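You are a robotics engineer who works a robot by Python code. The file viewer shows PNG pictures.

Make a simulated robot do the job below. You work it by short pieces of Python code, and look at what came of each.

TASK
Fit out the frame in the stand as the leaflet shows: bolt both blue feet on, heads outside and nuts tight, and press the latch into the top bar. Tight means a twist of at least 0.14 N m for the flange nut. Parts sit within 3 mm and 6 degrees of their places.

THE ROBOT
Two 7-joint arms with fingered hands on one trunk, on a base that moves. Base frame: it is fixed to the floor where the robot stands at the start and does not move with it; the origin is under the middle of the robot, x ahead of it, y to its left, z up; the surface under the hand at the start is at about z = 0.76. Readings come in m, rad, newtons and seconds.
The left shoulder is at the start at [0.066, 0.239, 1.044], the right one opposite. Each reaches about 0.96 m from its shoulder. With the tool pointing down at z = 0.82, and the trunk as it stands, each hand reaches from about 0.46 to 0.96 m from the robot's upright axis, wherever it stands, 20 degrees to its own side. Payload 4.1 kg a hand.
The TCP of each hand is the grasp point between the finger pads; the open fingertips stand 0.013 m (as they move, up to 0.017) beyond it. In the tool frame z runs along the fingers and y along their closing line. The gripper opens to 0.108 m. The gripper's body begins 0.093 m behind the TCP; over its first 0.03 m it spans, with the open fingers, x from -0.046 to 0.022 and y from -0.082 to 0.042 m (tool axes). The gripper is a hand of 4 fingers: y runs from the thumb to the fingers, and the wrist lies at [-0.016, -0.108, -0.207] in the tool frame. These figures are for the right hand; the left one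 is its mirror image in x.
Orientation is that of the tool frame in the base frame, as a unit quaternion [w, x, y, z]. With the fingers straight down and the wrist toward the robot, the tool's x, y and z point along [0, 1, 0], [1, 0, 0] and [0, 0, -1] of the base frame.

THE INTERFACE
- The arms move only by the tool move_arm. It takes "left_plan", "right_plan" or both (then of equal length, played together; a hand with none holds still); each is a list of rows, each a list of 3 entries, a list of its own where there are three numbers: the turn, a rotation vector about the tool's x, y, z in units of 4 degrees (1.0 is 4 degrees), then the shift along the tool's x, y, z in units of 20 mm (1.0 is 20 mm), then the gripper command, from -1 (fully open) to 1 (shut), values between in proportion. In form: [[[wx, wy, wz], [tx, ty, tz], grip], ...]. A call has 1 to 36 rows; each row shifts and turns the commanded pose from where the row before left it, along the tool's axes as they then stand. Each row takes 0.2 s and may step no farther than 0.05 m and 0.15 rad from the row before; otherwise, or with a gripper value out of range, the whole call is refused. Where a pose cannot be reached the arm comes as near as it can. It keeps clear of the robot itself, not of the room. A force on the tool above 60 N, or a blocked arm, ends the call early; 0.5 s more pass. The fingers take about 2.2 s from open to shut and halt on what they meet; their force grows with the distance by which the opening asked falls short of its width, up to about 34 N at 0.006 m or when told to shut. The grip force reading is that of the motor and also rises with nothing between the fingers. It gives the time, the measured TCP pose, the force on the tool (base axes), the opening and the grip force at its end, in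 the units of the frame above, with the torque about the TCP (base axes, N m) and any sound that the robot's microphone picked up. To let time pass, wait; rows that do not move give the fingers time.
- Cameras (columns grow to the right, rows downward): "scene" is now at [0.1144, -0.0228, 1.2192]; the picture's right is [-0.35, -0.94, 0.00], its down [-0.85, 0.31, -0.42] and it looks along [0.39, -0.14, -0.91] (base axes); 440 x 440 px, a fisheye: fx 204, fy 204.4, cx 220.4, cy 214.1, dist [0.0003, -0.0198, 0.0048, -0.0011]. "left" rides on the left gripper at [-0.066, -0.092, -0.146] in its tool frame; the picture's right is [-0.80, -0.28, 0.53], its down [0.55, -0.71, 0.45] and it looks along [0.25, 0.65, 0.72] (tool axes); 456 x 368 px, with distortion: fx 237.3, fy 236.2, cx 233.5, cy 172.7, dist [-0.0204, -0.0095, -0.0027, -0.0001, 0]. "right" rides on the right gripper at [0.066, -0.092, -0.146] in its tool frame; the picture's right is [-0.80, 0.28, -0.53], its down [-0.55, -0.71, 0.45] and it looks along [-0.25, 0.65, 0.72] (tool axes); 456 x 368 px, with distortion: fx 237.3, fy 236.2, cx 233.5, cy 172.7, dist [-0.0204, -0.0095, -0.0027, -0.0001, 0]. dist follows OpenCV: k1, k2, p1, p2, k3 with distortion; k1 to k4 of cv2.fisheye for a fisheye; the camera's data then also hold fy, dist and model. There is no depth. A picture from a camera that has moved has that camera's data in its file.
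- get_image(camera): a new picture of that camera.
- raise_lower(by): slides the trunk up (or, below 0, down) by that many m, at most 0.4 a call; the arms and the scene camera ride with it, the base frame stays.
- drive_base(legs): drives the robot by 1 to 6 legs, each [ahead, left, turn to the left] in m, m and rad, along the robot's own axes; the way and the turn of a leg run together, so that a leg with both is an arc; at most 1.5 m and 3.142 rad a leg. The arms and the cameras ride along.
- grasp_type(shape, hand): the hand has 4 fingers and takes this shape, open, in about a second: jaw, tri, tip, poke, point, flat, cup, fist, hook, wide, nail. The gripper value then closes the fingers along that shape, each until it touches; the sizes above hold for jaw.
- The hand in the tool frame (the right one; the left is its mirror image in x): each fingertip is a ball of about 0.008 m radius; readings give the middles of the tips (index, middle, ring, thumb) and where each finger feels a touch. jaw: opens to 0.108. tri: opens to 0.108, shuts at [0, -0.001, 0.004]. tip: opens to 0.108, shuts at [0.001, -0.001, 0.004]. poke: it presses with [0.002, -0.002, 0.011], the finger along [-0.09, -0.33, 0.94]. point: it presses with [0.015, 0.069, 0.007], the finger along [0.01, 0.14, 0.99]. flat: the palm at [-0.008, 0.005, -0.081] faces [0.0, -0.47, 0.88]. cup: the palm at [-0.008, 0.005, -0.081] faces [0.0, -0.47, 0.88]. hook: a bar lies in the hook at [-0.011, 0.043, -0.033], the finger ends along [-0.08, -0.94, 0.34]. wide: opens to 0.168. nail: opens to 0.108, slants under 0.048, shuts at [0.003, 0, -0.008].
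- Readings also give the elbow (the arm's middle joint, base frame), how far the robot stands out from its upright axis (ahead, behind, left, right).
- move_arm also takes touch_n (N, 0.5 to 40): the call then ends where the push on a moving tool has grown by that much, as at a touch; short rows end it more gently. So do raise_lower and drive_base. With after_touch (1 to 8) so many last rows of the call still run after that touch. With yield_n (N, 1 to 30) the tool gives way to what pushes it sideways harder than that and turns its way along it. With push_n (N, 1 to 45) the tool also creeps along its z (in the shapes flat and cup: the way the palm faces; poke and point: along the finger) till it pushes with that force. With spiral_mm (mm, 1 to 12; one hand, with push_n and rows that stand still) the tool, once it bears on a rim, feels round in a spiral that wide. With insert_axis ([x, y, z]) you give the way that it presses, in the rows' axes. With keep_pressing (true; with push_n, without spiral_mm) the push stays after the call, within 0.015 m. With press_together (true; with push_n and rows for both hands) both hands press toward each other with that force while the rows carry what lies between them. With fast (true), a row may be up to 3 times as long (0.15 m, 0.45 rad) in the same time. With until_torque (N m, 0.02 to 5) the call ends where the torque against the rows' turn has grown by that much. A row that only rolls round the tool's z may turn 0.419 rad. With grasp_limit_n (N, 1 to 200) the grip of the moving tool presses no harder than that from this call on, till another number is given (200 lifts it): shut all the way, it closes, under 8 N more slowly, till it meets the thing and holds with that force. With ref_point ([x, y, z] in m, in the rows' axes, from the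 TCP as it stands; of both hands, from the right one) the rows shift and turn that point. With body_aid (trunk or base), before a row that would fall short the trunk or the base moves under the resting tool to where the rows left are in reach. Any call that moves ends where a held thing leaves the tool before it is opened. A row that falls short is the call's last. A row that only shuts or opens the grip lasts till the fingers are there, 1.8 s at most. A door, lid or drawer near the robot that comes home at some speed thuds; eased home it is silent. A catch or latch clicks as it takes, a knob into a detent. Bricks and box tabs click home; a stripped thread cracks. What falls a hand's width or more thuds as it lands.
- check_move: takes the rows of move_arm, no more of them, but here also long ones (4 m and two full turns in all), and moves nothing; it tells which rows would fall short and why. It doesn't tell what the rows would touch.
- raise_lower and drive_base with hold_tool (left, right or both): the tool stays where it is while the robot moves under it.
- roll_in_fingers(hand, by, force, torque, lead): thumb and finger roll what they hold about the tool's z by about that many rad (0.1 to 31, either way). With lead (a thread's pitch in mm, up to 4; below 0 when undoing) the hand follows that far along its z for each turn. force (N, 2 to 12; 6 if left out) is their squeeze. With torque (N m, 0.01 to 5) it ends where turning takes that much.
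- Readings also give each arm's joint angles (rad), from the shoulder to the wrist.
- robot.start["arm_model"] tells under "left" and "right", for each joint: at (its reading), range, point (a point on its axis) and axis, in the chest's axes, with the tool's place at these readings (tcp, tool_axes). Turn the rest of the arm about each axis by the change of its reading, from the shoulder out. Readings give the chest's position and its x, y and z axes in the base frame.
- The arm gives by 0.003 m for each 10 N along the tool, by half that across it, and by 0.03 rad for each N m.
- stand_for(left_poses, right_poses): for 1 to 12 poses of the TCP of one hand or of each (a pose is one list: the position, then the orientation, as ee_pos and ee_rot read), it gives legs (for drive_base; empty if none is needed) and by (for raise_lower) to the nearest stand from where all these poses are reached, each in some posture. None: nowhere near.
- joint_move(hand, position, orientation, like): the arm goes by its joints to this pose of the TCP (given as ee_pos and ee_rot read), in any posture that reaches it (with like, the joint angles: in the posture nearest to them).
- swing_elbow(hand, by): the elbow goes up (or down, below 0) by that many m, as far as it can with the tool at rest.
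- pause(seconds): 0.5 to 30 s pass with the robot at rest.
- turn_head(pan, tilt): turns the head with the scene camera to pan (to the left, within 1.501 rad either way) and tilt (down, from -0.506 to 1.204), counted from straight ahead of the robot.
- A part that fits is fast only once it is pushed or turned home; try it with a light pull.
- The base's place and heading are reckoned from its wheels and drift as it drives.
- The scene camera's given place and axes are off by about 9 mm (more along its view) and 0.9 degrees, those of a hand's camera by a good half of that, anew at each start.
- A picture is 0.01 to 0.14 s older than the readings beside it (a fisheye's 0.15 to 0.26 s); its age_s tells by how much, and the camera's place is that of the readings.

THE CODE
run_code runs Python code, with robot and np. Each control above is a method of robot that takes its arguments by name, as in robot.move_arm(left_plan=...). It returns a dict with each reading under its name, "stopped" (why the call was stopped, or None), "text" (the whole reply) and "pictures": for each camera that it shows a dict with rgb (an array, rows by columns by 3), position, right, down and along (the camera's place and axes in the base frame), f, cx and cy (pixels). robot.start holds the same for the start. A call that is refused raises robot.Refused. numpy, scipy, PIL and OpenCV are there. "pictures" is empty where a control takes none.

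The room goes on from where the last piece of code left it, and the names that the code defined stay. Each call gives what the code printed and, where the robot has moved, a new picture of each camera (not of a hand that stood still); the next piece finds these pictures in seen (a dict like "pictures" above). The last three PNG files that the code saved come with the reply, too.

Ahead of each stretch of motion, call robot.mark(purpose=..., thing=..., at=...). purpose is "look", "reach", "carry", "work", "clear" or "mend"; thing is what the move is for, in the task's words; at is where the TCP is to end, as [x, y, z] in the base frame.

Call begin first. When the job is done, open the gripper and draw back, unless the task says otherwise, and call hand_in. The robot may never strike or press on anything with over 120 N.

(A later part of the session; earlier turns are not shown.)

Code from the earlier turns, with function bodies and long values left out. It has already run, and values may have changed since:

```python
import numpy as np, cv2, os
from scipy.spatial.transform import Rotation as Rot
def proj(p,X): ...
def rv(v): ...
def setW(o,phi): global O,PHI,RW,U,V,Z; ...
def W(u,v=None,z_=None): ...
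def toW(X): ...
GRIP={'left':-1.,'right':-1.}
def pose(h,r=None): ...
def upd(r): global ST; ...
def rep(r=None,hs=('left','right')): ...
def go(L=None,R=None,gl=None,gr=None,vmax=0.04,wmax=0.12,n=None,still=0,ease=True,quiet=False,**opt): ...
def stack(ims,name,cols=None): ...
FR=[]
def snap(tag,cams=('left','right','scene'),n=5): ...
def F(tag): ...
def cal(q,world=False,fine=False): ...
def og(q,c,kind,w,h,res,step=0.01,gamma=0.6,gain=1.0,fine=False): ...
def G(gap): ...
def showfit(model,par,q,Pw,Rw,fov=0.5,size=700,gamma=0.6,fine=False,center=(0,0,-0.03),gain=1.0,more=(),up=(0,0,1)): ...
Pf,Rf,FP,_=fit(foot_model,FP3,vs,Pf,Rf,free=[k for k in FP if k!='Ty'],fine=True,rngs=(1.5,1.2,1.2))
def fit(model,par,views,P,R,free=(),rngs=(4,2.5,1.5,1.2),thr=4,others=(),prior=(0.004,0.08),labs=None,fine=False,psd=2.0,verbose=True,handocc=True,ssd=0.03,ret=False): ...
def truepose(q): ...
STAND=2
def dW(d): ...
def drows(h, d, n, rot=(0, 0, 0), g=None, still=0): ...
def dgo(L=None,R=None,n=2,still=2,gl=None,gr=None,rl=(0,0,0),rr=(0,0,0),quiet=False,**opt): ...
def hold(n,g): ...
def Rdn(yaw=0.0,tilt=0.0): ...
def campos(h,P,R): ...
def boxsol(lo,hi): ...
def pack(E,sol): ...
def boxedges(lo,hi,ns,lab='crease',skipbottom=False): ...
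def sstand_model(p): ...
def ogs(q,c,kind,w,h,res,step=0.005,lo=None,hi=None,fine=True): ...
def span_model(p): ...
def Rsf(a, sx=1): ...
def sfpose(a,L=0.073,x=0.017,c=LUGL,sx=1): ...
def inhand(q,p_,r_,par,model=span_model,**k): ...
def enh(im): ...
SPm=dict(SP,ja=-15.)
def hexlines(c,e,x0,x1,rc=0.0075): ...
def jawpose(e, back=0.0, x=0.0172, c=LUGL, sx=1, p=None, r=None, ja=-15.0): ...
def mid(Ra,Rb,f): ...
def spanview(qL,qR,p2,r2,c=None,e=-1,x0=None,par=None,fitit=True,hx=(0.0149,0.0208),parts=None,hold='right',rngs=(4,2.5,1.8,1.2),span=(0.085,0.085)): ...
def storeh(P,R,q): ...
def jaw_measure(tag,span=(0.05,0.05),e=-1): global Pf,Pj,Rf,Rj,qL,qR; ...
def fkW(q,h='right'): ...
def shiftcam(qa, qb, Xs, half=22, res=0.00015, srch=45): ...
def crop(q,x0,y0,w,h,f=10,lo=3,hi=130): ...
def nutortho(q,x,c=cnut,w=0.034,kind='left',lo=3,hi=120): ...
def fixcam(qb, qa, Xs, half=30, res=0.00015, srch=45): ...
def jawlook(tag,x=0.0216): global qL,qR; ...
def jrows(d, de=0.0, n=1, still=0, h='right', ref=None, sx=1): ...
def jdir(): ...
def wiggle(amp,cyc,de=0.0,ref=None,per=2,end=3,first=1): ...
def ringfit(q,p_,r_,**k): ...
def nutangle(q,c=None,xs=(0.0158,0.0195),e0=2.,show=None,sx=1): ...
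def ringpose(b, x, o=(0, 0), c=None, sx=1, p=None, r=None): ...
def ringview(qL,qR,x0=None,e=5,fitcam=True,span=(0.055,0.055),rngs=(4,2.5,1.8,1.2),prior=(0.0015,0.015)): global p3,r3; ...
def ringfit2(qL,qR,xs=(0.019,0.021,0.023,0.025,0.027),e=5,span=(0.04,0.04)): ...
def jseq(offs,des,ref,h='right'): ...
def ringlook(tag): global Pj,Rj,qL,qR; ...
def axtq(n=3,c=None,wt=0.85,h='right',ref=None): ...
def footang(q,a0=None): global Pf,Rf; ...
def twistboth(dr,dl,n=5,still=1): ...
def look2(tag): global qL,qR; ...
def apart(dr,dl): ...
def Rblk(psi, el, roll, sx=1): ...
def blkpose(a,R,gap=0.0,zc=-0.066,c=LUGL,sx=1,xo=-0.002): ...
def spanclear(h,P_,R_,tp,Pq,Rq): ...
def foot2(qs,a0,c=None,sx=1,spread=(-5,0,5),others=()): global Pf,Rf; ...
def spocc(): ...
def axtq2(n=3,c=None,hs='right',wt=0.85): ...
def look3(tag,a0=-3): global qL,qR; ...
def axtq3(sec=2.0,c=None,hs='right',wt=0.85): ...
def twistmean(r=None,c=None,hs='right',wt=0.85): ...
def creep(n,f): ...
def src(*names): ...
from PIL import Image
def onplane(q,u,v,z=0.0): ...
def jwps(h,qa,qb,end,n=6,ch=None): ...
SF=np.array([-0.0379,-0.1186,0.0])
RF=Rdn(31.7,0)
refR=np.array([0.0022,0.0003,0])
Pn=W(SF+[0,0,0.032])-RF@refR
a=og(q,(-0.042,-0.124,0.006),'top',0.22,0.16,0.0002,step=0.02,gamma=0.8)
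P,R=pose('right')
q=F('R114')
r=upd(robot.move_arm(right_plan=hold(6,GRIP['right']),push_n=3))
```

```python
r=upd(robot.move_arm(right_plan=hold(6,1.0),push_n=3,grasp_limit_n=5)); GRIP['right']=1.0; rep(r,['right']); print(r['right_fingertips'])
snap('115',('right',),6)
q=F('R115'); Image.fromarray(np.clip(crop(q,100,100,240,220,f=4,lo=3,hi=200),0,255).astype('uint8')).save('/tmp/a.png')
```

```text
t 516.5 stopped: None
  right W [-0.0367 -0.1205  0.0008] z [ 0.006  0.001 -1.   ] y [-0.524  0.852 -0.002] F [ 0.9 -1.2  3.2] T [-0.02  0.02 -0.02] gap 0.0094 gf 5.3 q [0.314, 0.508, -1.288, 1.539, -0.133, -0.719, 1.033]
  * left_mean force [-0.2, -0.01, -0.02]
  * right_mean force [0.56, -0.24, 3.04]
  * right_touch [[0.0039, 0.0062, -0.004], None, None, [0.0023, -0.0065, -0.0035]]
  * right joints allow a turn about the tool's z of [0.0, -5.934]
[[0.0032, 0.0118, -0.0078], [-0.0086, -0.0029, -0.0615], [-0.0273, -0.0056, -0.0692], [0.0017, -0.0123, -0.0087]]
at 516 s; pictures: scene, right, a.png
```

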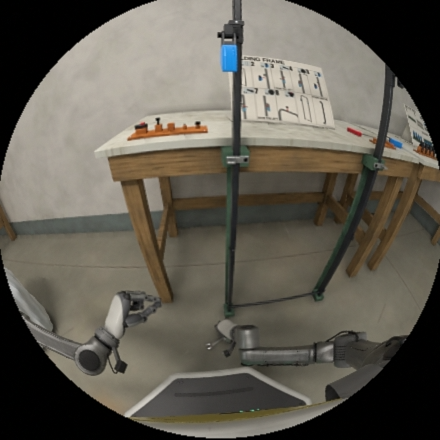

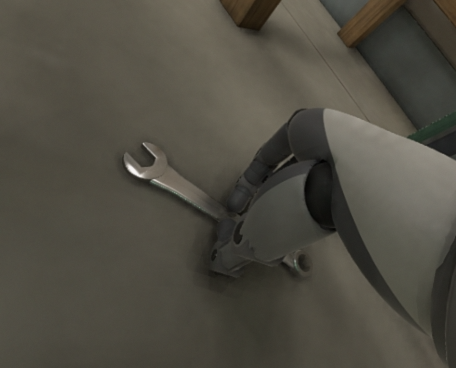

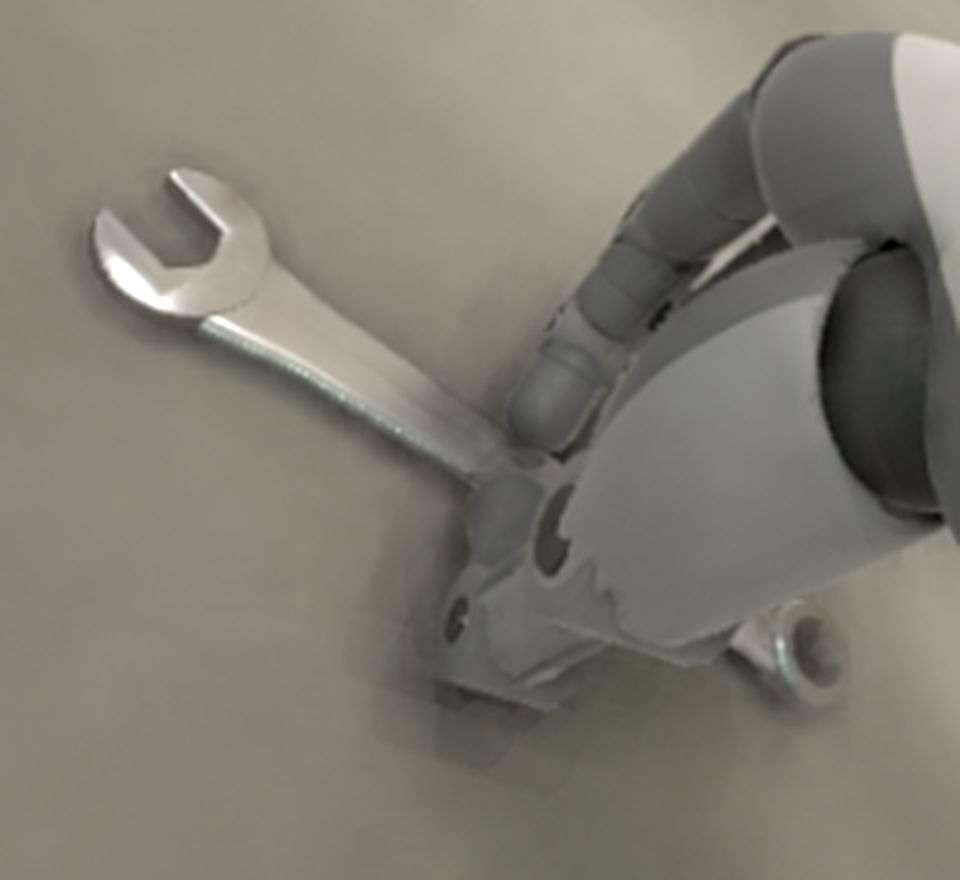

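```python
robot.mark(purpose='mend',thing='spanner',at=W(-0.037,-0.121,0.025).tolist())
r=dgo(R=[0,0,0.024],n=3,still=4); print(r['right_fingertips'])
snap('116',('right','scene'),6)
q=F('R116'); Image.fromarray(np.clip(crop(q,100,100,240,220,f=4,lo=3,hi=200),0,255).astype('uint8')).save('/tmp/a.png')
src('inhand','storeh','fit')
```

```text
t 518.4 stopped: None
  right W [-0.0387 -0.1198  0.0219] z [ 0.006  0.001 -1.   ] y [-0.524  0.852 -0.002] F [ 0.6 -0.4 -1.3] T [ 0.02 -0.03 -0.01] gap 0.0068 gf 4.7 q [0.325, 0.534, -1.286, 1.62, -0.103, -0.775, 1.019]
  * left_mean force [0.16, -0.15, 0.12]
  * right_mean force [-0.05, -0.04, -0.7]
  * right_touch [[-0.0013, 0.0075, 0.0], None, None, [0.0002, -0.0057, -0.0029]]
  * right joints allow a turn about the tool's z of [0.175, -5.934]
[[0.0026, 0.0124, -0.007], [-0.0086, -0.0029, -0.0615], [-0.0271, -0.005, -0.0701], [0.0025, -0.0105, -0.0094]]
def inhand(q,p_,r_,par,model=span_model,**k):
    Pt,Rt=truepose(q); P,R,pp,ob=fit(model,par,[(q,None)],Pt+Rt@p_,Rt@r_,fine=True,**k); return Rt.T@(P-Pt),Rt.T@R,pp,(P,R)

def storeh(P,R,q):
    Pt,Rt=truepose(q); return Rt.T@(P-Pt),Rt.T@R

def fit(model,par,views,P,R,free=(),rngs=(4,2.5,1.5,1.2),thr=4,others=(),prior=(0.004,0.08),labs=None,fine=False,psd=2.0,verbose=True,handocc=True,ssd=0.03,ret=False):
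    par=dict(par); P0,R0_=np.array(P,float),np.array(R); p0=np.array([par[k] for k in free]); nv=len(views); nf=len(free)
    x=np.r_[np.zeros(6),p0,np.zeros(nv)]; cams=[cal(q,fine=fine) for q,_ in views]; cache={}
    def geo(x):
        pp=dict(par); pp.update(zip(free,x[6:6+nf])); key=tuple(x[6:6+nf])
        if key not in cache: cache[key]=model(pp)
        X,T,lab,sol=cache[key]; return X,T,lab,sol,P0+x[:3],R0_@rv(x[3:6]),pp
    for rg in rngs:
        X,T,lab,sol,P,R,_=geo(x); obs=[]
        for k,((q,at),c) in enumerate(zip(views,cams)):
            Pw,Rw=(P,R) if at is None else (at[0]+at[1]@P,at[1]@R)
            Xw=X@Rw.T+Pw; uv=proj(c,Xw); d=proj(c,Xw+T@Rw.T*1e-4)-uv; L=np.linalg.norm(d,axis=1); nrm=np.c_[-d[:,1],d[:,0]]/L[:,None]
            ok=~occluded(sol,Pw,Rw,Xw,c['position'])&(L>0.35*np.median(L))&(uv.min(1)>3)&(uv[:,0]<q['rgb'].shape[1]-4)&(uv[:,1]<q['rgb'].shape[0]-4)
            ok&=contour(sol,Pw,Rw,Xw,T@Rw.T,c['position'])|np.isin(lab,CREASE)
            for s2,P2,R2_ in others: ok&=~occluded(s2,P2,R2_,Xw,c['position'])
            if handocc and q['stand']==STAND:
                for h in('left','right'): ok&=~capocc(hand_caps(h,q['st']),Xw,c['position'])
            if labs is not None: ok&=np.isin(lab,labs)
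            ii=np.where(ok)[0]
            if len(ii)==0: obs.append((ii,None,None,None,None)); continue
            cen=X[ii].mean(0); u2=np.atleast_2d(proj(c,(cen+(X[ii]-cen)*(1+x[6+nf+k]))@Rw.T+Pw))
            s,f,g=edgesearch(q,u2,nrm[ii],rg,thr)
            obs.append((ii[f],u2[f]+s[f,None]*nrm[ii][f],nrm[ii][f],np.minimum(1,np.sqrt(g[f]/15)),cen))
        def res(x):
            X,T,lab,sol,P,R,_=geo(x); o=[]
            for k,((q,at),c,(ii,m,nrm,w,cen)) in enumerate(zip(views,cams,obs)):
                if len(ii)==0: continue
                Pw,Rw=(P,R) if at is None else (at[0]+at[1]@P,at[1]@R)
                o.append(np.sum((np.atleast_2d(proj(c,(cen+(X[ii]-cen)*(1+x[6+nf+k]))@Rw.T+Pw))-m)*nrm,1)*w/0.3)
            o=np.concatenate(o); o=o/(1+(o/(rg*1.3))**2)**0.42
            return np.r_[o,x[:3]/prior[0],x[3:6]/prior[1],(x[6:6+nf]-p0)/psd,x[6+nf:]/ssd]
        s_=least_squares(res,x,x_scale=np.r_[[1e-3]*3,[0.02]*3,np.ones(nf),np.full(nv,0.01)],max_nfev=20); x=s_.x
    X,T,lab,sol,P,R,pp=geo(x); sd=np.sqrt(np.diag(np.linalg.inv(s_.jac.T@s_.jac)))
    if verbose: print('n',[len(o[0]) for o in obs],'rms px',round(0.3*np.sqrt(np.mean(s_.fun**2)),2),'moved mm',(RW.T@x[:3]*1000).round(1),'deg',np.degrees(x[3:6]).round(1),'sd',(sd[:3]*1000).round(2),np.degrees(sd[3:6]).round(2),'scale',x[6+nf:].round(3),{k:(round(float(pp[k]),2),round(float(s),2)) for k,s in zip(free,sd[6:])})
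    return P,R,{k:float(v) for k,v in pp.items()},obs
at 518 s; pictures: scene, right, a.png
```

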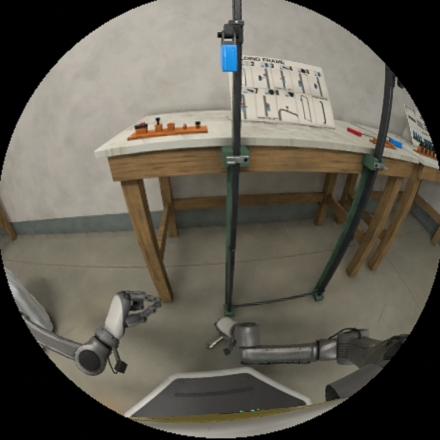

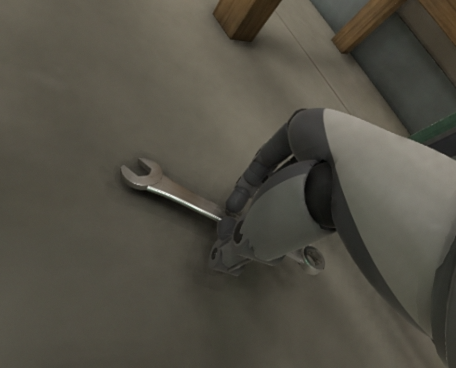

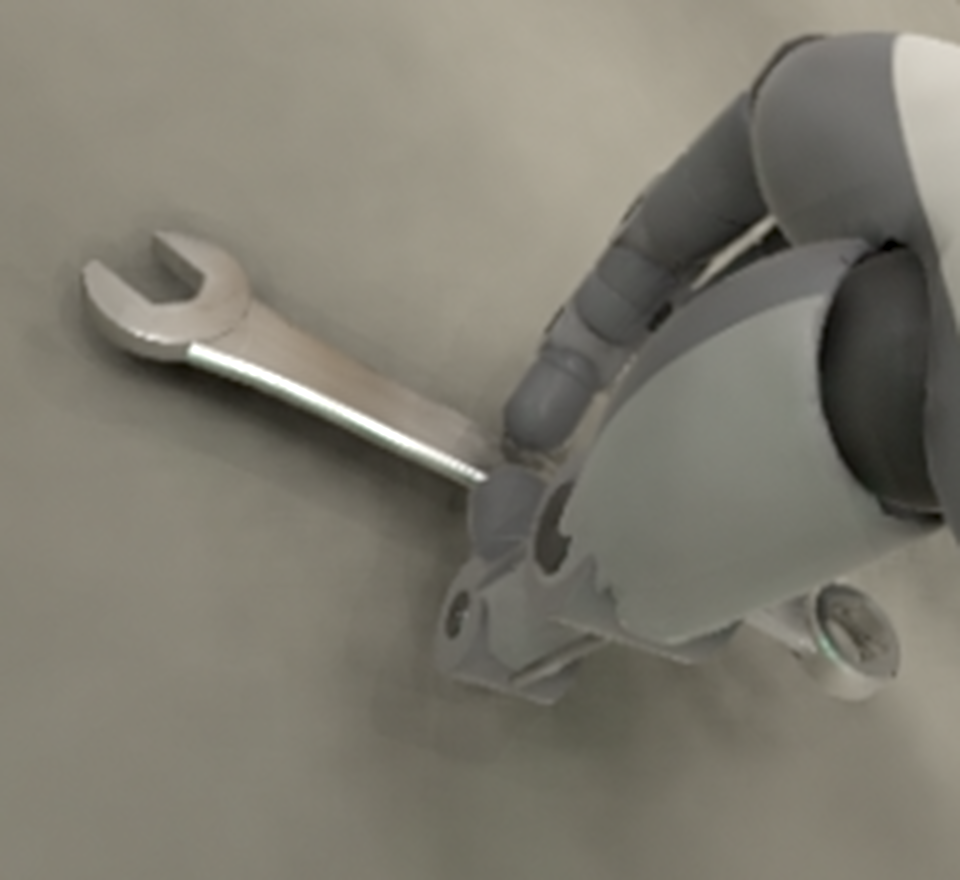

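```python
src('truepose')
# model frame: x face normal (up on the floor), z ring->jaw, origin at jaw
r0=np.c_[[0,0,-1.],[0,1,0],[1,0,0]]; print(np.linalg.det(r0))
res=[]
p5,r5,_,_=inhand(F('R115'),np.array([0.0022+0.073,0,-0.0035]),r0,SPm,prior=(0.003,0.05)); print('115',p5,Rot.from_matrix(r5@r0.T).as_rotvec(degrees=True))
for pit in (5,10,15):
  for rol in (-25,0,25):
    B=rv([0,-np.radians(pit),0])@rv([np.radians(rol),0,0]); c=np.array([0.0022,0,-0.002])
    Pt,Rt=truepose(F('R116')); P_,R_,_,ob=fit(span_model,SPm,[(F('R116'),None)],Pt+Rt@(c+B@[0.073,0,0]),Rt@B@r0,fine=True,verbose=False,prior=(0.004,0.15),rngs=(6,4,2.5,1.5,1.2),ssd=0.005)
    p_,r_=Rt.T@(P_-Pt),Rt.T@R_; res.append((np.sum(ob[0][3]),p_,r_,P_,R_)); print(pit,rol,round(np.sum(ob[0][3]),1),p_.round(4),(p_+r_@[0,0,-0.073]).round(4),Rot.from_matrix(r_@r0.T).as_rotvec(degrees=True).round(1))
_,p6,r6,P_,R_=max(res,key=lambda x:x[0]); print(toW(P_),toW(P_+R_@[0,0,-0.151]))
stack([showfit(span_model,SPm,F('R116'),P_,R_,fov=0.95,size=1000,fine=True,center=(0,0,-0.07),gain=1.3)],'/tmp/a.png')
```

```text
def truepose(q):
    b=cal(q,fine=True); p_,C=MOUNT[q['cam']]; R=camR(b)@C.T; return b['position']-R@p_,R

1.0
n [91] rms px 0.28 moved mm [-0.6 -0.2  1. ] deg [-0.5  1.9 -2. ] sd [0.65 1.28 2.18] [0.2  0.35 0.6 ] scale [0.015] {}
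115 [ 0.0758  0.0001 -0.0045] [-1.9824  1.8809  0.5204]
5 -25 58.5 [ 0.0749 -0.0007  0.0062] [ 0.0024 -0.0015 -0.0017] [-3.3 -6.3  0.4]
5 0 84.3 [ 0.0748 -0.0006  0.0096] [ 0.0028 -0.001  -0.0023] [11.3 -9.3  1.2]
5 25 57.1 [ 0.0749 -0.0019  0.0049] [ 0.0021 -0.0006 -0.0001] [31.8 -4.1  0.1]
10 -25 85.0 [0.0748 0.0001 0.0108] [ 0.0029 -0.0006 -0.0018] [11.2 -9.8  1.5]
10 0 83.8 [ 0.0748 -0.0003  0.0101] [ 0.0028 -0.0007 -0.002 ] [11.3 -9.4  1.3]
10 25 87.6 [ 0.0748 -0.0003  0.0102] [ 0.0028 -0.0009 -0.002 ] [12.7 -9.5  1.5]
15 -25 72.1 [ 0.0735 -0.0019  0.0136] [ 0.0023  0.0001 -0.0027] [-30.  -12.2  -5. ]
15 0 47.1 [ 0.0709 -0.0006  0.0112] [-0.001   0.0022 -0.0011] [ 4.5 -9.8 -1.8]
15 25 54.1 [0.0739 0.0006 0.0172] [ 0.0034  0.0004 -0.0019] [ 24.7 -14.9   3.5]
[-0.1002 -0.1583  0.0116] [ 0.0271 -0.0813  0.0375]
at 518 s; pictures: a.png
```

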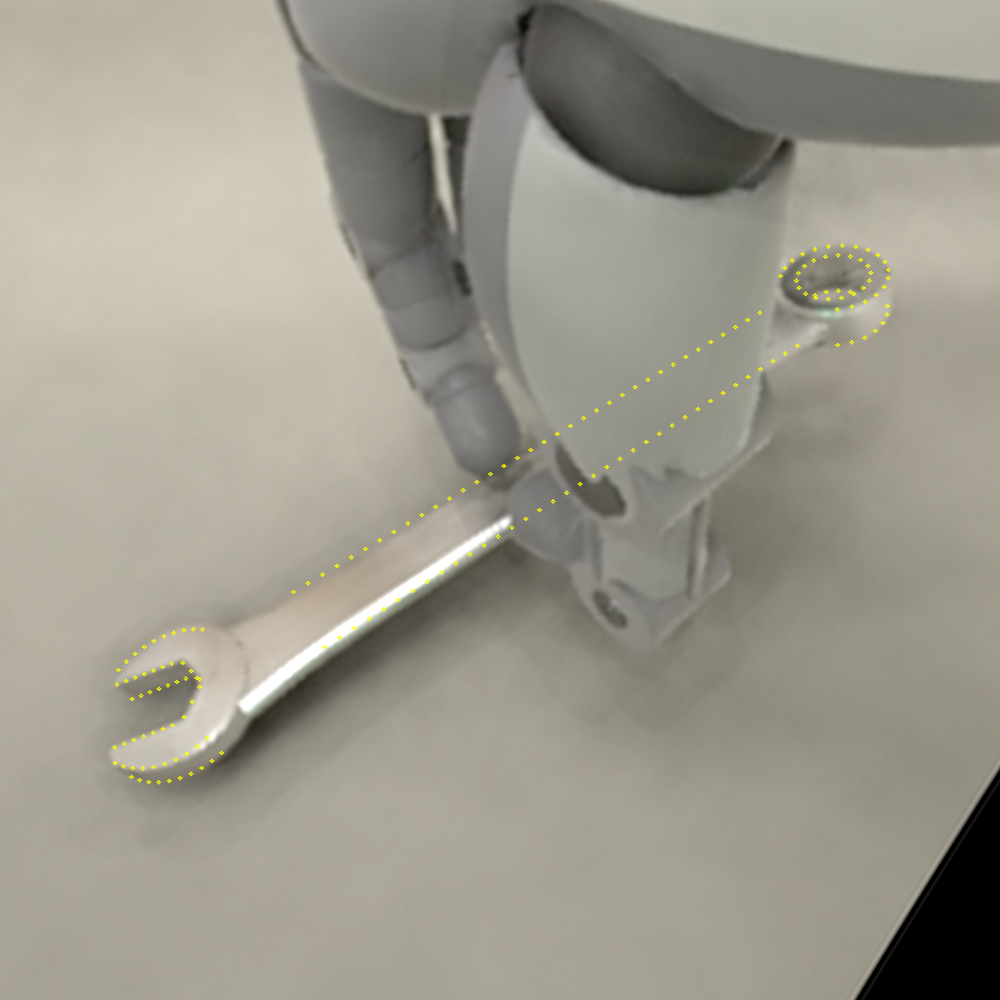

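```python
r=upd(robot.move_arm(right_plan=hold(3,1.0)+drows('right',[0,0,0.016],2,still=6),grasp_limit_n=9)); rep(r,['right']); print(r['right_fingertips'])
snap('117',('right',),6)
def spanhand(q,p_,r_,par=None,pits=(0,6,12),rols=(0,),g=0.073,show=True,fov=0.95):
    par=par or SPm; Pt,Rt=truepose(q); res=[]; c=p_+r_@[0,0,-g]
    for pit in pits:
        for rol in rols:
            r1=r_@rv([0,np.radians(-pit),0])@rv([0,0,np.radians(rol)])
            P_,R_,_,ob=fit(span_model,par,[(q,None)],Pt+Rt@(c+r1@[0,0,g]),Rt@r1,fine=True,verbose=False,prior=(0.004,0.15),rngs=(5,3,2,1.5,1.2),ssd=0.005)
            res.append((np.sum(ob[0][3]),Rt.T@(P_-Pt),Rt.T@R_,P_,R_))
    sc,p2_,r2_,P_,R_=max(res,key=lambda x:x[0]); print('score',round(sc,1),'jaw',p2_.round(4),'grip pt',(p2_+r2_@[0,0,-g]).round(4),'axis',r2_[:,2].round(3),'normal',r2_[:,0].round(3),'W jaw',toW(P_),'ring',toW(P_+R_@[0,0,-0.151]))
    if show: stack([showfit(span_model,par,q,P_,R_,fov=fov,size=900,fine=True,center=(0,0,-0.07),gain=1.3)],'/tmp/a.png')
    return p2_,r2_
p7,r7=spanhand(F('R117'),p6,r6,pits=(-6,0,6,12),rols=(-10,0,10))
```

```text
t 521.1 stopped: None
  right W [-0.0382 -0.1207  0.0373] z [ 0.006  0.001 -1.   ] y [-0.524  0.852 -0.002] F [ 0.2 -0.8 -0.3] T [ 0.04  0.01 -0.01] gap 0.0059 gf 8.8 q [0.333, 0.553, -1.285, 1.677, -0.084, -0.817, 1.009]
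  * left_mean force [0.1, 0.24, -0.16]
  * right_mean force [0.23, -0.11, -0.76]
  * right_touch [[-0.0025, 0.0067, 0.0001], None, None, [0.0016, -0.005, -0.0032]]
  * right joints allow a turn about the tool's z of [0.175, -5.934]
[[0.0027, 0.0108, -0.0075], [-0.0091, -0.0019, -0.0626], [-0.027, -0.0042, -0.0701], [0.0025, -0.0105, -0.0094]]
score 82.7 jaw [ 0.0737 -0.0005  0.0123] grip pt [ 0.0021 -0.0013 -0.0021] axis [0.98  0.011 0.197] normal [ 0.19   0.219 -0.957] W jaw [-0.0994 -0.1579  0.0263] ring [ 0.0275 -0.082   0.0567]
at 521 s; pictures: scene, right, a.png
```

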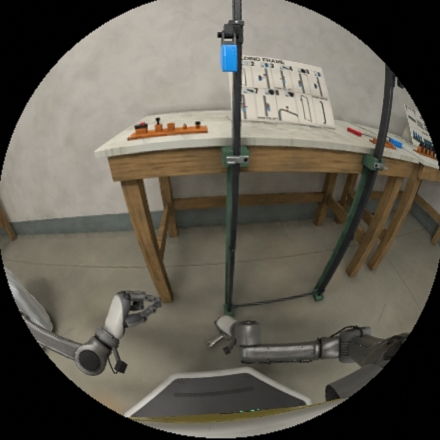

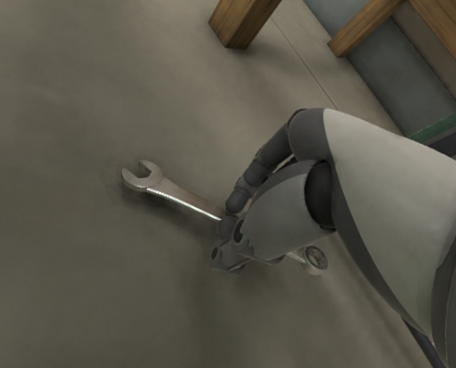

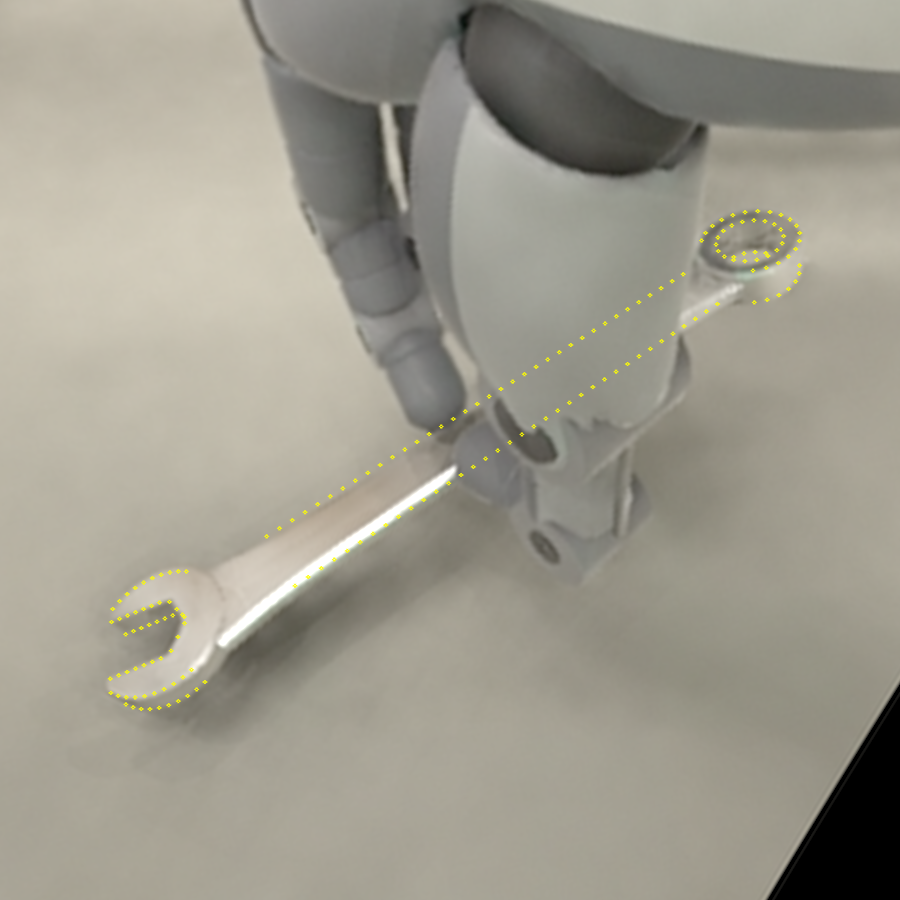

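```python
r=upd(robot.pause(seconds=3)); print(r['right_touch'],r['right_finger_gap'],r['right_grip_force'],r['right_fingertips'])
snap('118',('right',),6)
p8,r8=spanhand(F('R118'),p7,r7,pits=(0,4),show=False)
d=F('R118')['rgb']-F('R117')['rgb']; q=dict(rgb=128+4*d); stack([crop(q,100,100,240,220,f=4,lo=0,hi=255)],'/tmp/a.png')
```

```text
[[-0.0024, 0.0069, -0.0001], None, None, [0.0013, -0.0065, -0.0028]] 0.0052 9.2 [[0.0027, 0.0108, -0.0075], [-0.0091, -0.0019, -0.0626], [-0.027, -0.0042, -0.0701], [0.0025, -0.0105, -0.0094]]
score 80.6 jaw [ 0.0736 -0.0004  0.0124] grip pt [ 0.0021 -0.0013 -0.002 ] axis [0.98  0.012 0.198] normal [ 0.192  0.192 -0.962] W jaw [-0.0994 -0.1578  0.0262] ring [ 0.0276 -0.0821  0.0567]
at 524 s; pictures: scene, a.png
```

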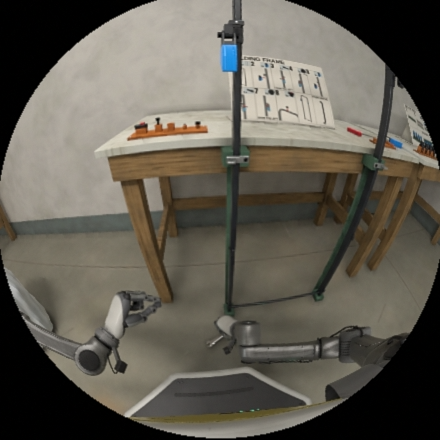

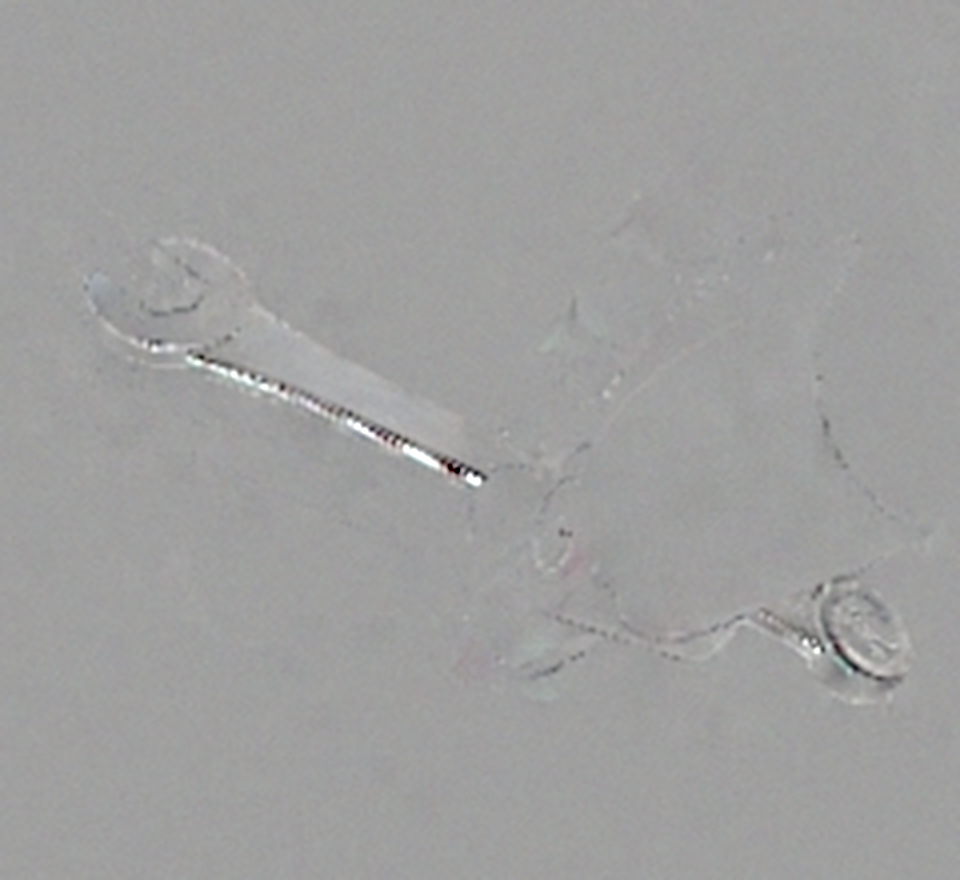

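```python
import types
o=[]
for k,v in list(globals().items()):
    if k.startswith('_') or isinstance(v,types.ModuleType): continue
    if isinstance(v,types.FunctionType): o.append(k+'()')
    elif isinstance(v,np.ndarray): o.append(f'{k}{list(v.shape)}')
    elif isinstance(v,(tuple,list,dict)): o.append(f'{k}<{type(v).__name__[0]}{len(v)}>')
print(' '.join(o))
for q in FR:
    if q['cam']!='scene' and q['tag'][0]=='L' and q['tag'][1:].isdigit() and int(q['tag'][1:])<32:
        s=q['st']; print(q['tag'],q['stand'],round(s['t']),*[(h[0],toW(pose(h,s)[0]).round(3).tolist(),(RW.T@pose(h,s)[1][:,2]).round(2).tolist(),(RW.T@pose(h,s)[1][:,1]).round(2).tolist(),s[h+'_finger_gap']) for h in('left','right')])
```

```text
m<l10> tipcheck() head[3] gp[3] goal[3] F17<d1> F18<d1> F19<d1> Rins[3, 3] errL[3] Ppre[3] heldB[6, 3] tc<d16> rb[3, 3] pb[3] a19<t2> a20<t2> stretch() tipW[3] im1[750, 750, 3] v1<d11> im2[750, 750, 3] v2<t2> ring[3] v19<d11> Rx() axis[3] tgL<t2> tgR<t2> oldL<t2> oldR<t2> a21<t2> n_[3] hd[3] F23<d2> F24<d3> NP<d5> nut_model() NUT<d2> FOOTL<t2> Rn[3, 3] Pn[3] Lpark<t2> lm<l10> w_<l2> ikE() fkoff() jposes() q0<d18> qT[7] plan2() v3<t2> torso_clear() jopt() Q[5, 7] QQ[10, 7] w0<l2> q2[7] qn[7] jcheck() E_[3] qq<d16> Pj[3] F27<d2> ntop[3] want[3] F28<d2> F29<d2> F30<d2> Rnut[3, 3] Rhead[3, 3] ch_<t2> C0[3] a_<l4> b_<l2> F31<d2> F32<d3> relocalize() rn[3, 3] pn[3] qR[7] qL[7] qS<d18> nutlines() shownut() am<d7> toolortho() vray() Rnutf() Rn1[3, 3] nutpose() wR<l3> wL<l1> qL0[7] fs<d2> footW() circ() more<l1> recam() parts<l2> eR_old[6] boltlines() zoom() cR[3] cL[3] ln<l7> vw_() dR<t2> dL<t2> PtL[3] RtL[3, 3] PR0[3] RR0[3, 3] RL0[3, 3] nut0[3] ltrue[3] Rtar() Ltar() PLa[3] patch() R33t[3, 3] P33[3] drows() dgo() boltview() rows<l9> pL[3] headpose() PLc[3] RLc[3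, 3] wl<l4> hp() seq<l5> res<l9> Robl() pc[3] PRc[3] RRc[3, 3] wr<l6> rollrows() hold() rollof() lugs<t3> best<t3> ob<l1> fspheres() polyd() fclear() RwR[3, 3] Robt() s_<t6> g[640, 880] lrows<l28> rrows<l28> lugpart<l1> Pf2[3] Rf2[3, 3] jointview() q45<d17> zs() tk<l6> qs<l2> up<t3> q46<d17> align() tk2<l7> e0[6] q47<d18> q48<d18> refL[3] hq() refT[3] ht() q53<d17> hn() q55<d18> q56<d17> tq() A[5, 12] pcL[3] pcR[3] sideL() sideR() tpl<l4> q57<d17> tk3<l8> tk4<l8> upL<t3> Cn[3] R175[3, 3] pl<l17> turnrows() phiof() refS[3] cand<l75> uv[70, 2] Rdn() Rsp() spose() qR0[7] Cl[3] about() LUGR[3] PLs[3] RLs[3, 3] Cp[3] rr<l19> wts[21] an[17] rl<l19> boxlines() raw() LPR<d19> Pq[3] Rq[3, 3] wps<l3> campos() tritips() us[44] p_[3] oc[44] q5<d20> q6<d20> boxedges() boxsol() pack() sstand_model() SSP<d7> Ps_[3] Rs_[3, 3] SSP2<d7> SST[3] RSS[3, 3] ogs() c_[714, 714, 3] d_[3] Rg[3, 3] q7<d18> sspart<l1> span_model() SP<d13> Rsl[3, 3] ss<t3> Psp[3] Rspn[3, 3] SP2<d13> SPAN0<t2> q8<d18> q9<d18> P2[3] R2_[3, 3] cq<d18> vw<d11> dr[3] dj[3] out<l4> P3[3] Rsf() sfpose() pl_<t2> q10<d17> q11<d18> Rfl[3, 3] q12<d18> SPm<d13> q13<d18> inhand() p_s[3] r_s[3, 3] enh() zz[3] xx[3] hexlines() cn[3] jawpose() cnut[3] heldS[74, 3] Pe[3] Re[3, 3] Ra[3, 3] ws<l4> p2[3] r2[3, 3] spanview() Rj[3, 3] storeh() jaw_measure() fkW() shiftcam() Xs<l4> crop() nutortho() fixcam() jawlook() dT[3] refJ[3] jrows() jdir() nT[3] refU[3] wiggle() C_[3] f0[3] hT[3] f1[3] ringfit() pa[3] ra[3, 3] r_[3, 3] nutangle() y[211] col<t3> lsol<t3> res_<l4> pa2[3] ra2[3, 3] ringpose() r3[3, 3] p3[3] ang[3] ringview() ringlook() Pr[3] B[3, 3] refR[3] ringfit2() jseq() offs<l16> des<l16> axtq() footang() twistboth() look2() apart() Rblk() blkpose() ql[7] tl0[4, 3] Xs_[60, 3] spanclear() Pb_[3] r0[3, 3] P1[3] gs<l10> foot2() spocc()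 Pg[3] axtq2() look3() axtq3() twistmean() creep() xr[3] wsr<l19> Rn_[3, 3] src() SF[3] RF[3, 3] H<t2> qH[7] jwps() wr2<l6> p5[3] r5[3, 3] p6[3] r6[3, 3] spanhand() p7[3] r7[3, 3] p8[3] r8[3, 3]
L3 0 13 ('l', [-0.166, -0.021, 1.002], [0.3, 0.3, -0.9], [0.51, 0.75, 0.42], 0.1076) ('r', [0.264, 0.078, 0.989], [0.1, 0.5, -0.86], [0.13, 0.85, 0.51], 0.1078)
L2 0 8 ('l', [-0.643, -0.388, 0.964], [-0.0, -0.0, -1.0], [-0.04, 1.0, -0.0], 0.1077) ('r', [0.35, -0.226, 1.053], [-0.0, -0.0, -1.0], [-0.04, 1.0, -0.0], 0.1078)
L4 0 16 ('l', [-0.252, -0.122, 0.959], [0.14, 0.33, -0.93], [0.86, 0.42, 0.28], 0.1076) ('r', [0.123, -0.031, 0.961], [-0.8, 0.31, -0.51], [0.11, 0.91, 0.39], 0.1078)
L5 0 19 ('l', [-0.339, -0.225, 0.92], [-0.01, 0.42, -0.91], [1.0, 0.02, -0.0], 0.1076) ('r', [-0.03, -0.295, 0.872], [-0.92, 0.3, 0.26], [0.31, 0.95, -0.01], 0.1078)
L6 1 25 ('l', [-0.174, 0.127, 0.92], [0.28, 0.32, -0.91], [0.74, -0.67, -0.0], 0.1053) ('r', [0.005, -0.135, 0.872], [-0.47, 0.84, 0.26], [0.87, 0.49, -0.02], 0.1078)
L7 1 28 ('l', [0.175, 0.136, 0.824], [0.29, 0.31, -0.91], [0.73, -0.68, -0.0], 0.0643) ('r', [0.006, -0.137, 0.871], [-0.47, 0.84, 0.27], [0.87, 0.49, -0.02], 0.1078)
L8 1 33 ('l', [0.19, 0.152, 0.778], [0.3, 0.31, -0.9], [0.73, -0.69, 0.0], 0.0362) ('r', [0.006, -0.137, 0.871], [-0.47, 0.84, 0.27], [0.87, 0.49, -0.01], 0.1078)
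L9 1 34 ('l', [0.183, 0.148, 0.808], [0.29, 0.31, -0.9], [0.73, -0.69, 0.0], 0.0343) ('r', [0.006, -0.137, 0.871], [-0.47, 0.84, 0.27], [0.87, 0.49, -0.01], 0.1078)
L10 1 40 ('l', [-0.118, 0.124, 1.0], [0.29, 0.3, -0.91], [0.73, -0.68, 0.0], 0.0315) ('r', [0.006, -0.136, 1.001], [-0.46, 0.84, 0.27], [0.87, 0.49, -0.02], 0.1078)
L11 1 46 ('l', [-0.022, -0.061, 0.954], [0.89, 0.03, -0.45], [-0.0, 1.0, 0.07], 0.032) ('r', [-0.002, -0.154, 0.885], [-0.35, 0.87, 0.35], [0.93, 0.38, -0.01], 0.1078)
L12 1 47 ('l', [-0.014, -0.042, 0.953], [0.89, 0.05, -0.44], [-0.02, 1.0, 0.06], 0.032) ('r', [-0.001, -0.154, 0.885], [-0.35, 0.87, 0.35], [0.93, 0.38, -0.01], 0.1078)
L13 1 49 ('l', [-0.014, -0.018, 0.954], [0.89, 0.04, -0.44], [-0.02, 1.0, 0.06], 0.032) ('r', [-0.002, -0.154, 0.885], [-0.35, 0.87, 0.35], [0.93, 0.38, -0.01], 0.1078)
L14 1 52 ('l', [-0.014, -0.018, 0.954], [0.89, 0.04, -0.44], [-0.02, 1.0, 0.06], 0.0321) ('r', [-0.012, -0.071, 0.918], [0.01, 0.9, 0.43], [1.0, -0.01, 0.0], 0.0416)
L15 1 57 ('l', [-0.014, -0.019, 0.954], [0.89, 0.04, -0.44], [-0.02, 1.0, 0.06], 0.0322) ('r', [-0.01, -0.031, 0.936], [0.01, 0.9, 0.43], [1.0, -0.01, 0.0], 0.0204)
L16 1 63 ('l', [-0.148, 0.122, 0.834], [0.01, -0.01, -1.0], [0.51, 0.86, -0.0], 0.0326) ('r', [-0.01, -0.03, 0.936], [0.01, 0.9, 0.43], [1.0, -0.01, 0.0], 0.02)
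L17 1 64 ('l', [-0.144, 0.125, 0.809], [-0.0, -0.0, -1.0], [0.51, 0.86, -0.0], 0.0326) ('r', [-0.01, -0.03, 0.936], [0.01, 0.9, 0.43], [1.0, -0.01, 0.0], 0.02)
L18 1 68 ('l', [-0.145, 0.12, 0.808], [-0.0, -0.0, -1.0], [0.51, 0.86, -0.0], 0.0056) ('r', [-0.01, -0.03, 0.936], [0.01, 0.9, 0.43], [1.0, -0.01, 0.0], 0.0201)
L19 1 70 ('l', [-0.146, 0.12, 0.846], [-0.0, -0.0, -1.0], [0.51, 0.86, -0.0], 0.005) ('r', [-0.01, -0.03, 0.936], [0.01, 0.9, 0.43], [1.0, -0.01, 0.0], 0.02)
L20 1 74 ('l', [-0.076, -0.026, 0.996], [1.0, -0.01, -0.01], [0.01, 1.0, 0.0], 0.0024) ('r', [-0.01, -0.031, 0.936], [0.01, 0.9, 0.43], [1.0, -0.01, 0.0], 0.0199)
L21 1 75 ('l', [-0.066, -0.029, 0.997], [1.0, 0.03, -0.02], [-0.03, 1.0, 0.0], 0.0024) ('r', [-0.008, -0.031, 0.936], [0.01, 0.9, 0.43], [1.0, -0.01, 0.0], 0.0199)
L22 1 79 ('l', [-0.038, -0.031, 0.996], [1.0, 0.05, -0.0], [-0.05, 1.0, 0.0], 0.0018) ('r', [-0.009, -0.033, 0.936], [0.01, 0.9, 0.43], [1.0, -0.01, -0.0], 0.0195)
L23 1 83 ('l', [-0.052, -0.03, 0.996], [1.0, 0.05, -0.0], [-0.05, 1.0, 0.0], 0.0) ('r', [-0.009, -0.033, 0.936], [0.01, 0.9, 0.43], [1.0, -0.01, 0.0], 0.0195)
L24 1 85 ('l', [-0.042, -0.03, 0.996], [1.0, 0.05, -0.0], [-0.05, 1.0, 0.0], 0.0) ('r', [-0.009, -0.032, 0.935], [0.01, 0.9, 0.43], [1.0, -0.01, -0.0], 0.0194)
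L25 1 92 ('l', [-0.379, 0.152, 0.968], [0.45, -0.0, -0.89], [0.88, 0.14, 0.45], 0.0311) ('r', [-0.132, -0.118, 0.91], [-0.79, 0.61, 0.0], [0.61, 0.79, -0.01], 0.0445)
L26 1 95 ('l', [-0.379, 0.152, 0.968], [0.45, -0.0, -0.89], [0.88, 0.14, 0.45], 0.0311) ('r', [-0.181, -0.004, 0.93], [-0.35, 0.35, -0.87], [0.71, 0.7, -0.0], 0.1075)
L27 1 98 ('l', [-0.379, 0.152, 0.968], [0.45, -0.0, -0.89], [0.88, 0.14, 0.45], 0.0311) ('r', [-0.108, 0.127, 0.813], [-0.0, 0.01, -1.0], [0.87, 0.49, -0.0], 0.0253)
L28 1 100 ('l', [-0.379, 0.152, 0.968], [0.45, -0.0, -0.89], [0.88, 0.14, 0.45], 0.0311) ('r', [-0.108, 0.122, 0.787], [0.0, 0.0, -1.0], [0.87, 0.5, 0.0], 0.0252)
L29 1 102 ('l', [-0.379, 0.152, 0.968], [0.45, -0.0, -0.89], [0.88, 0.14, 0.45], 0.0311) ('r', [-0.107, 0.122, 0.787], [0.0, 0.0, -1.0], [0.87, 0.5, 0.0], 0.0153)
L30 1 104 ('l', [-0.379, 0.152, 0.968], [0.45, -0.0, -0.89], [0.88, 0.14, 0.45], 0.0311) ('r', [-0.108, 0.123, 0.818], [0.0, 0.0, -1.0], [0.87, 0.5, 0.0], 0.0153)
L31 1 110 ('l', [-0.126, -0.012, 1.002], [0.81, -0.56, -0.2], [0.57, 0.82, 0.01], 0.0311) ('r', [0.021, -0.217, 0.958], [-0.69, 0.72, -0.01], [0.5, 0.49, 0.71], 0.0152)
at 524 s; pictures: none, as the robot has not moved
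```

```python
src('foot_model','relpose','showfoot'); print(FP)
c=W(0.765,0.175,0.775); L=[]
for q in FR:
    if q['cam']=='left': continue
    cq=cal(q); d=c-cq['position']; 
    if q['stand']!=STAND: cq=cal(q,world=True) if False else cq
    uv=proj(cq,c)
    if d@cq['along']>0.1 and 20<uv[0]<430 and 20<uv[1]<350 and q['cam']=='right': L.append((q['tag'],q['stand'],round(float(np.linalg.norm(d)),2),uv.round().tolist()))
print(L)
```

```text
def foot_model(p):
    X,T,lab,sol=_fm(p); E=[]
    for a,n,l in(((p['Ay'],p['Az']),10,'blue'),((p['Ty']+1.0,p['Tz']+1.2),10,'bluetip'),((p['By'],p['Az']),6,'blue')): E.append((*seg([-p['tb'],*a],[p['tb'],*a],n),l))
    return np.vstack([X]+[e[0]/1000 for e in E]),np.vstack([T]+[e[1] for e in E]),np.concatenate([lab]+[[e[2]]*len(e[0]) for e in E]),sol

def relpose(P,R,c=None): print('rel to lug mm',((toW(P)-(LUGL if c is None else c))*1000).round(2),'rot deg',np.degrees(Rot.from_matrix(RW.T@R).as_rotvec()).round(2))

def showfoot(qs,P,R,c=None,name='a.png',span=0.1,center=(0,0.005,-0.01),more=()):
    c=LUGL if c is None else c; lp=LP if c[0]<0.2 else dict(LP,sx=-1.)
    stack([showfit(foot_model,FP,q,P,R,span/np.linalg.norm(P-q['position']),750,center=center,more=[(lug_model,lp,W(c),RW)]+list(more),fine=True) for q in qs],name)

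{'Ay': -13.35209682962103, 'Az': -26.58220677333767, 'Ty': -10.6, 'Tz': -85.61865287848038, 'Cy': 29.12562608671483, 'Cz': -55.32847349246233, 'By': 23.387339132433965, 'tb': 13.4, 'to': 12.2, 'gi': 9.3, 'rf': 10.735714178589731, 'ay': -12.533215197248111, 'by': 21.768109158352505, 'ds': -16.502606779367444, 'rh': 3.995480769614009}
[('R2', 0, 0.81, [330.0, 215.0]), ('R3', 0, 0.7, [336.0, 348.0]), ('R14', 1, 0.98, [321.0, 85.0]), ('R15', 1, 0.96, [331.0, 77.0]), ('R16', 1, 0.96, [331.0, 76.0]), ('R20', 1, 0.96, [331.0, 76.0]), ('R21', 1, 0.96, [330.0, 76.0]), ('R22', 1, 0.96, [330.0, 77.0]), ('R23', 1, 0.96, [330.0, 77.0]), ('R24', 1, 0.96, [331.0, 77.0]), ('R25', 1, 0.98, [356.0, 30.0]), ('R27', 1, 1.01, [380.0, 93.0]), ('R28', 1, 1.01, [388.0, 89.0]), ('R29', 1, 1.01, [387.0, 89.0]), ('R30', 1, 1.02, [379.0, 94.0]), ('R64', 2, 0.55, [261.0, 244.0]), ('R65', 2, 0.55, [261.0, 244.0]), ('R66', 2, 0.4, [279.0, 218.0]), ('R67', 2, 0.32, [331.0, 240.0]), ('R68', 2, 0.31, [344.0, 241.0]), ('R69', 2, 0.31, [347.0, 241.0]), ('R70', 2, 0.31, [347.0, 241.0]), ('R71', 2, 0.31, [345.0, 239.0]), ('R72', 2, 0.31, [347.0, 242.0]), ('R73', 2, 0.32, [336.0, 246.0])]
at 524 s; pictures: none, as the robot has not moved
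```

```python
ims=[np.array(og(F(t),(0.74,0.16,0.7585+0.0268),'top',0.30,0.22,0.0004,step=0.02,gamma=0.8,fine=True)) for t in('R66','R68')]
stack(ims,'/tmp/a.png')
q=F('R68'); im=Image.fromarray(np.clip(q['rgb'],0,255).astype('uint8')); im.resize((im.width*2,im.height*2),Image.LANCZOS).save('/tmp/b.png')
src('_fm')
```

```text
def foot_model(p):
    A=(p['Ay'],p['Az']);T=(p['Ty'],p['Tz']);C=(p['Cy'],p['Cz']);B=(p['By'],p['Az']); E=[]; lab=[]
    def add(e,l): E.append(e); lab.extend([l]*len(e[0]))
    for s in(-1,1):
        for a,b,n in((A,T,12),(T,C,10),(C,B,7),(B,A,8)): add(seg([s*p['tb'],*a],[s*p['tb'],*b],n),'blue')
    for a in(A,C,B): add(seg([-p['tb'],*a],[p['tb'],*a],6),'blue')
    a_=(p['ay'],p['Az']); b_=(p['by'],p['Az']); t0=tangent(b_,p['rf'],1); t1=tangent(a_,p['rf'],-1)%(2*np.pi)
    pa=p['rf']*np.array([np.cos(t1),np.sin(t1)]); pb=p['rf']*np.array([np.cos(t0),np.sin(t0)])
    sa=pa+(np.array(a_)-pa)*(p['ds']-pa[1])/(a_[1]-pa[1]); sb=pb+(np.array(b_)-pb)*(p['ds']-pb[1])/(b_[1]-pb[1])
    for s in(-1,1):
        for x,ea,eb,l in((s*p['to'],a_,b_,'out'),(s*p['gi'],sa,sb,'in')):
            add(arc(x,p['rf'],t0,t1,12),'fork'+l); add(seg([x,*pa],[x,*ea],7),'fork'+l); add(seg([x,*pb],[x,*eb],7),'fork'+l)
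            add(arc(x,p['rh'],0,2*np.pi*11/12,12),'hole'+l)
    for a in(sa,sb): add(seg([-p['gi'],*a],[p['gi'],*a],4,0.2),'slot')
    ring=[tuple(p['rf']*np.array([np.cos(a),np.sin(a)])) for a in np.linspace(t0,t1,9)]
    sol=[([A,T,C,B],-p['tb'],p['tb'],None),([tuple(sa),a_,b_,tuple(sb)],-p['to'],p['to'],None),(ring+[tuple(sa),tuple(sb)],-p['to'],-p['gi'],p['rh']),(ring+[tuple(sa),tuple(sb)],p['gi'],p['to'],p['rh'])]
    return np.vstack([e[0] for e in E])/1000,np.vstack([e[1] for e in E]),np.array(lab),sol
at 524 s; pictures: a.png, b.png
```

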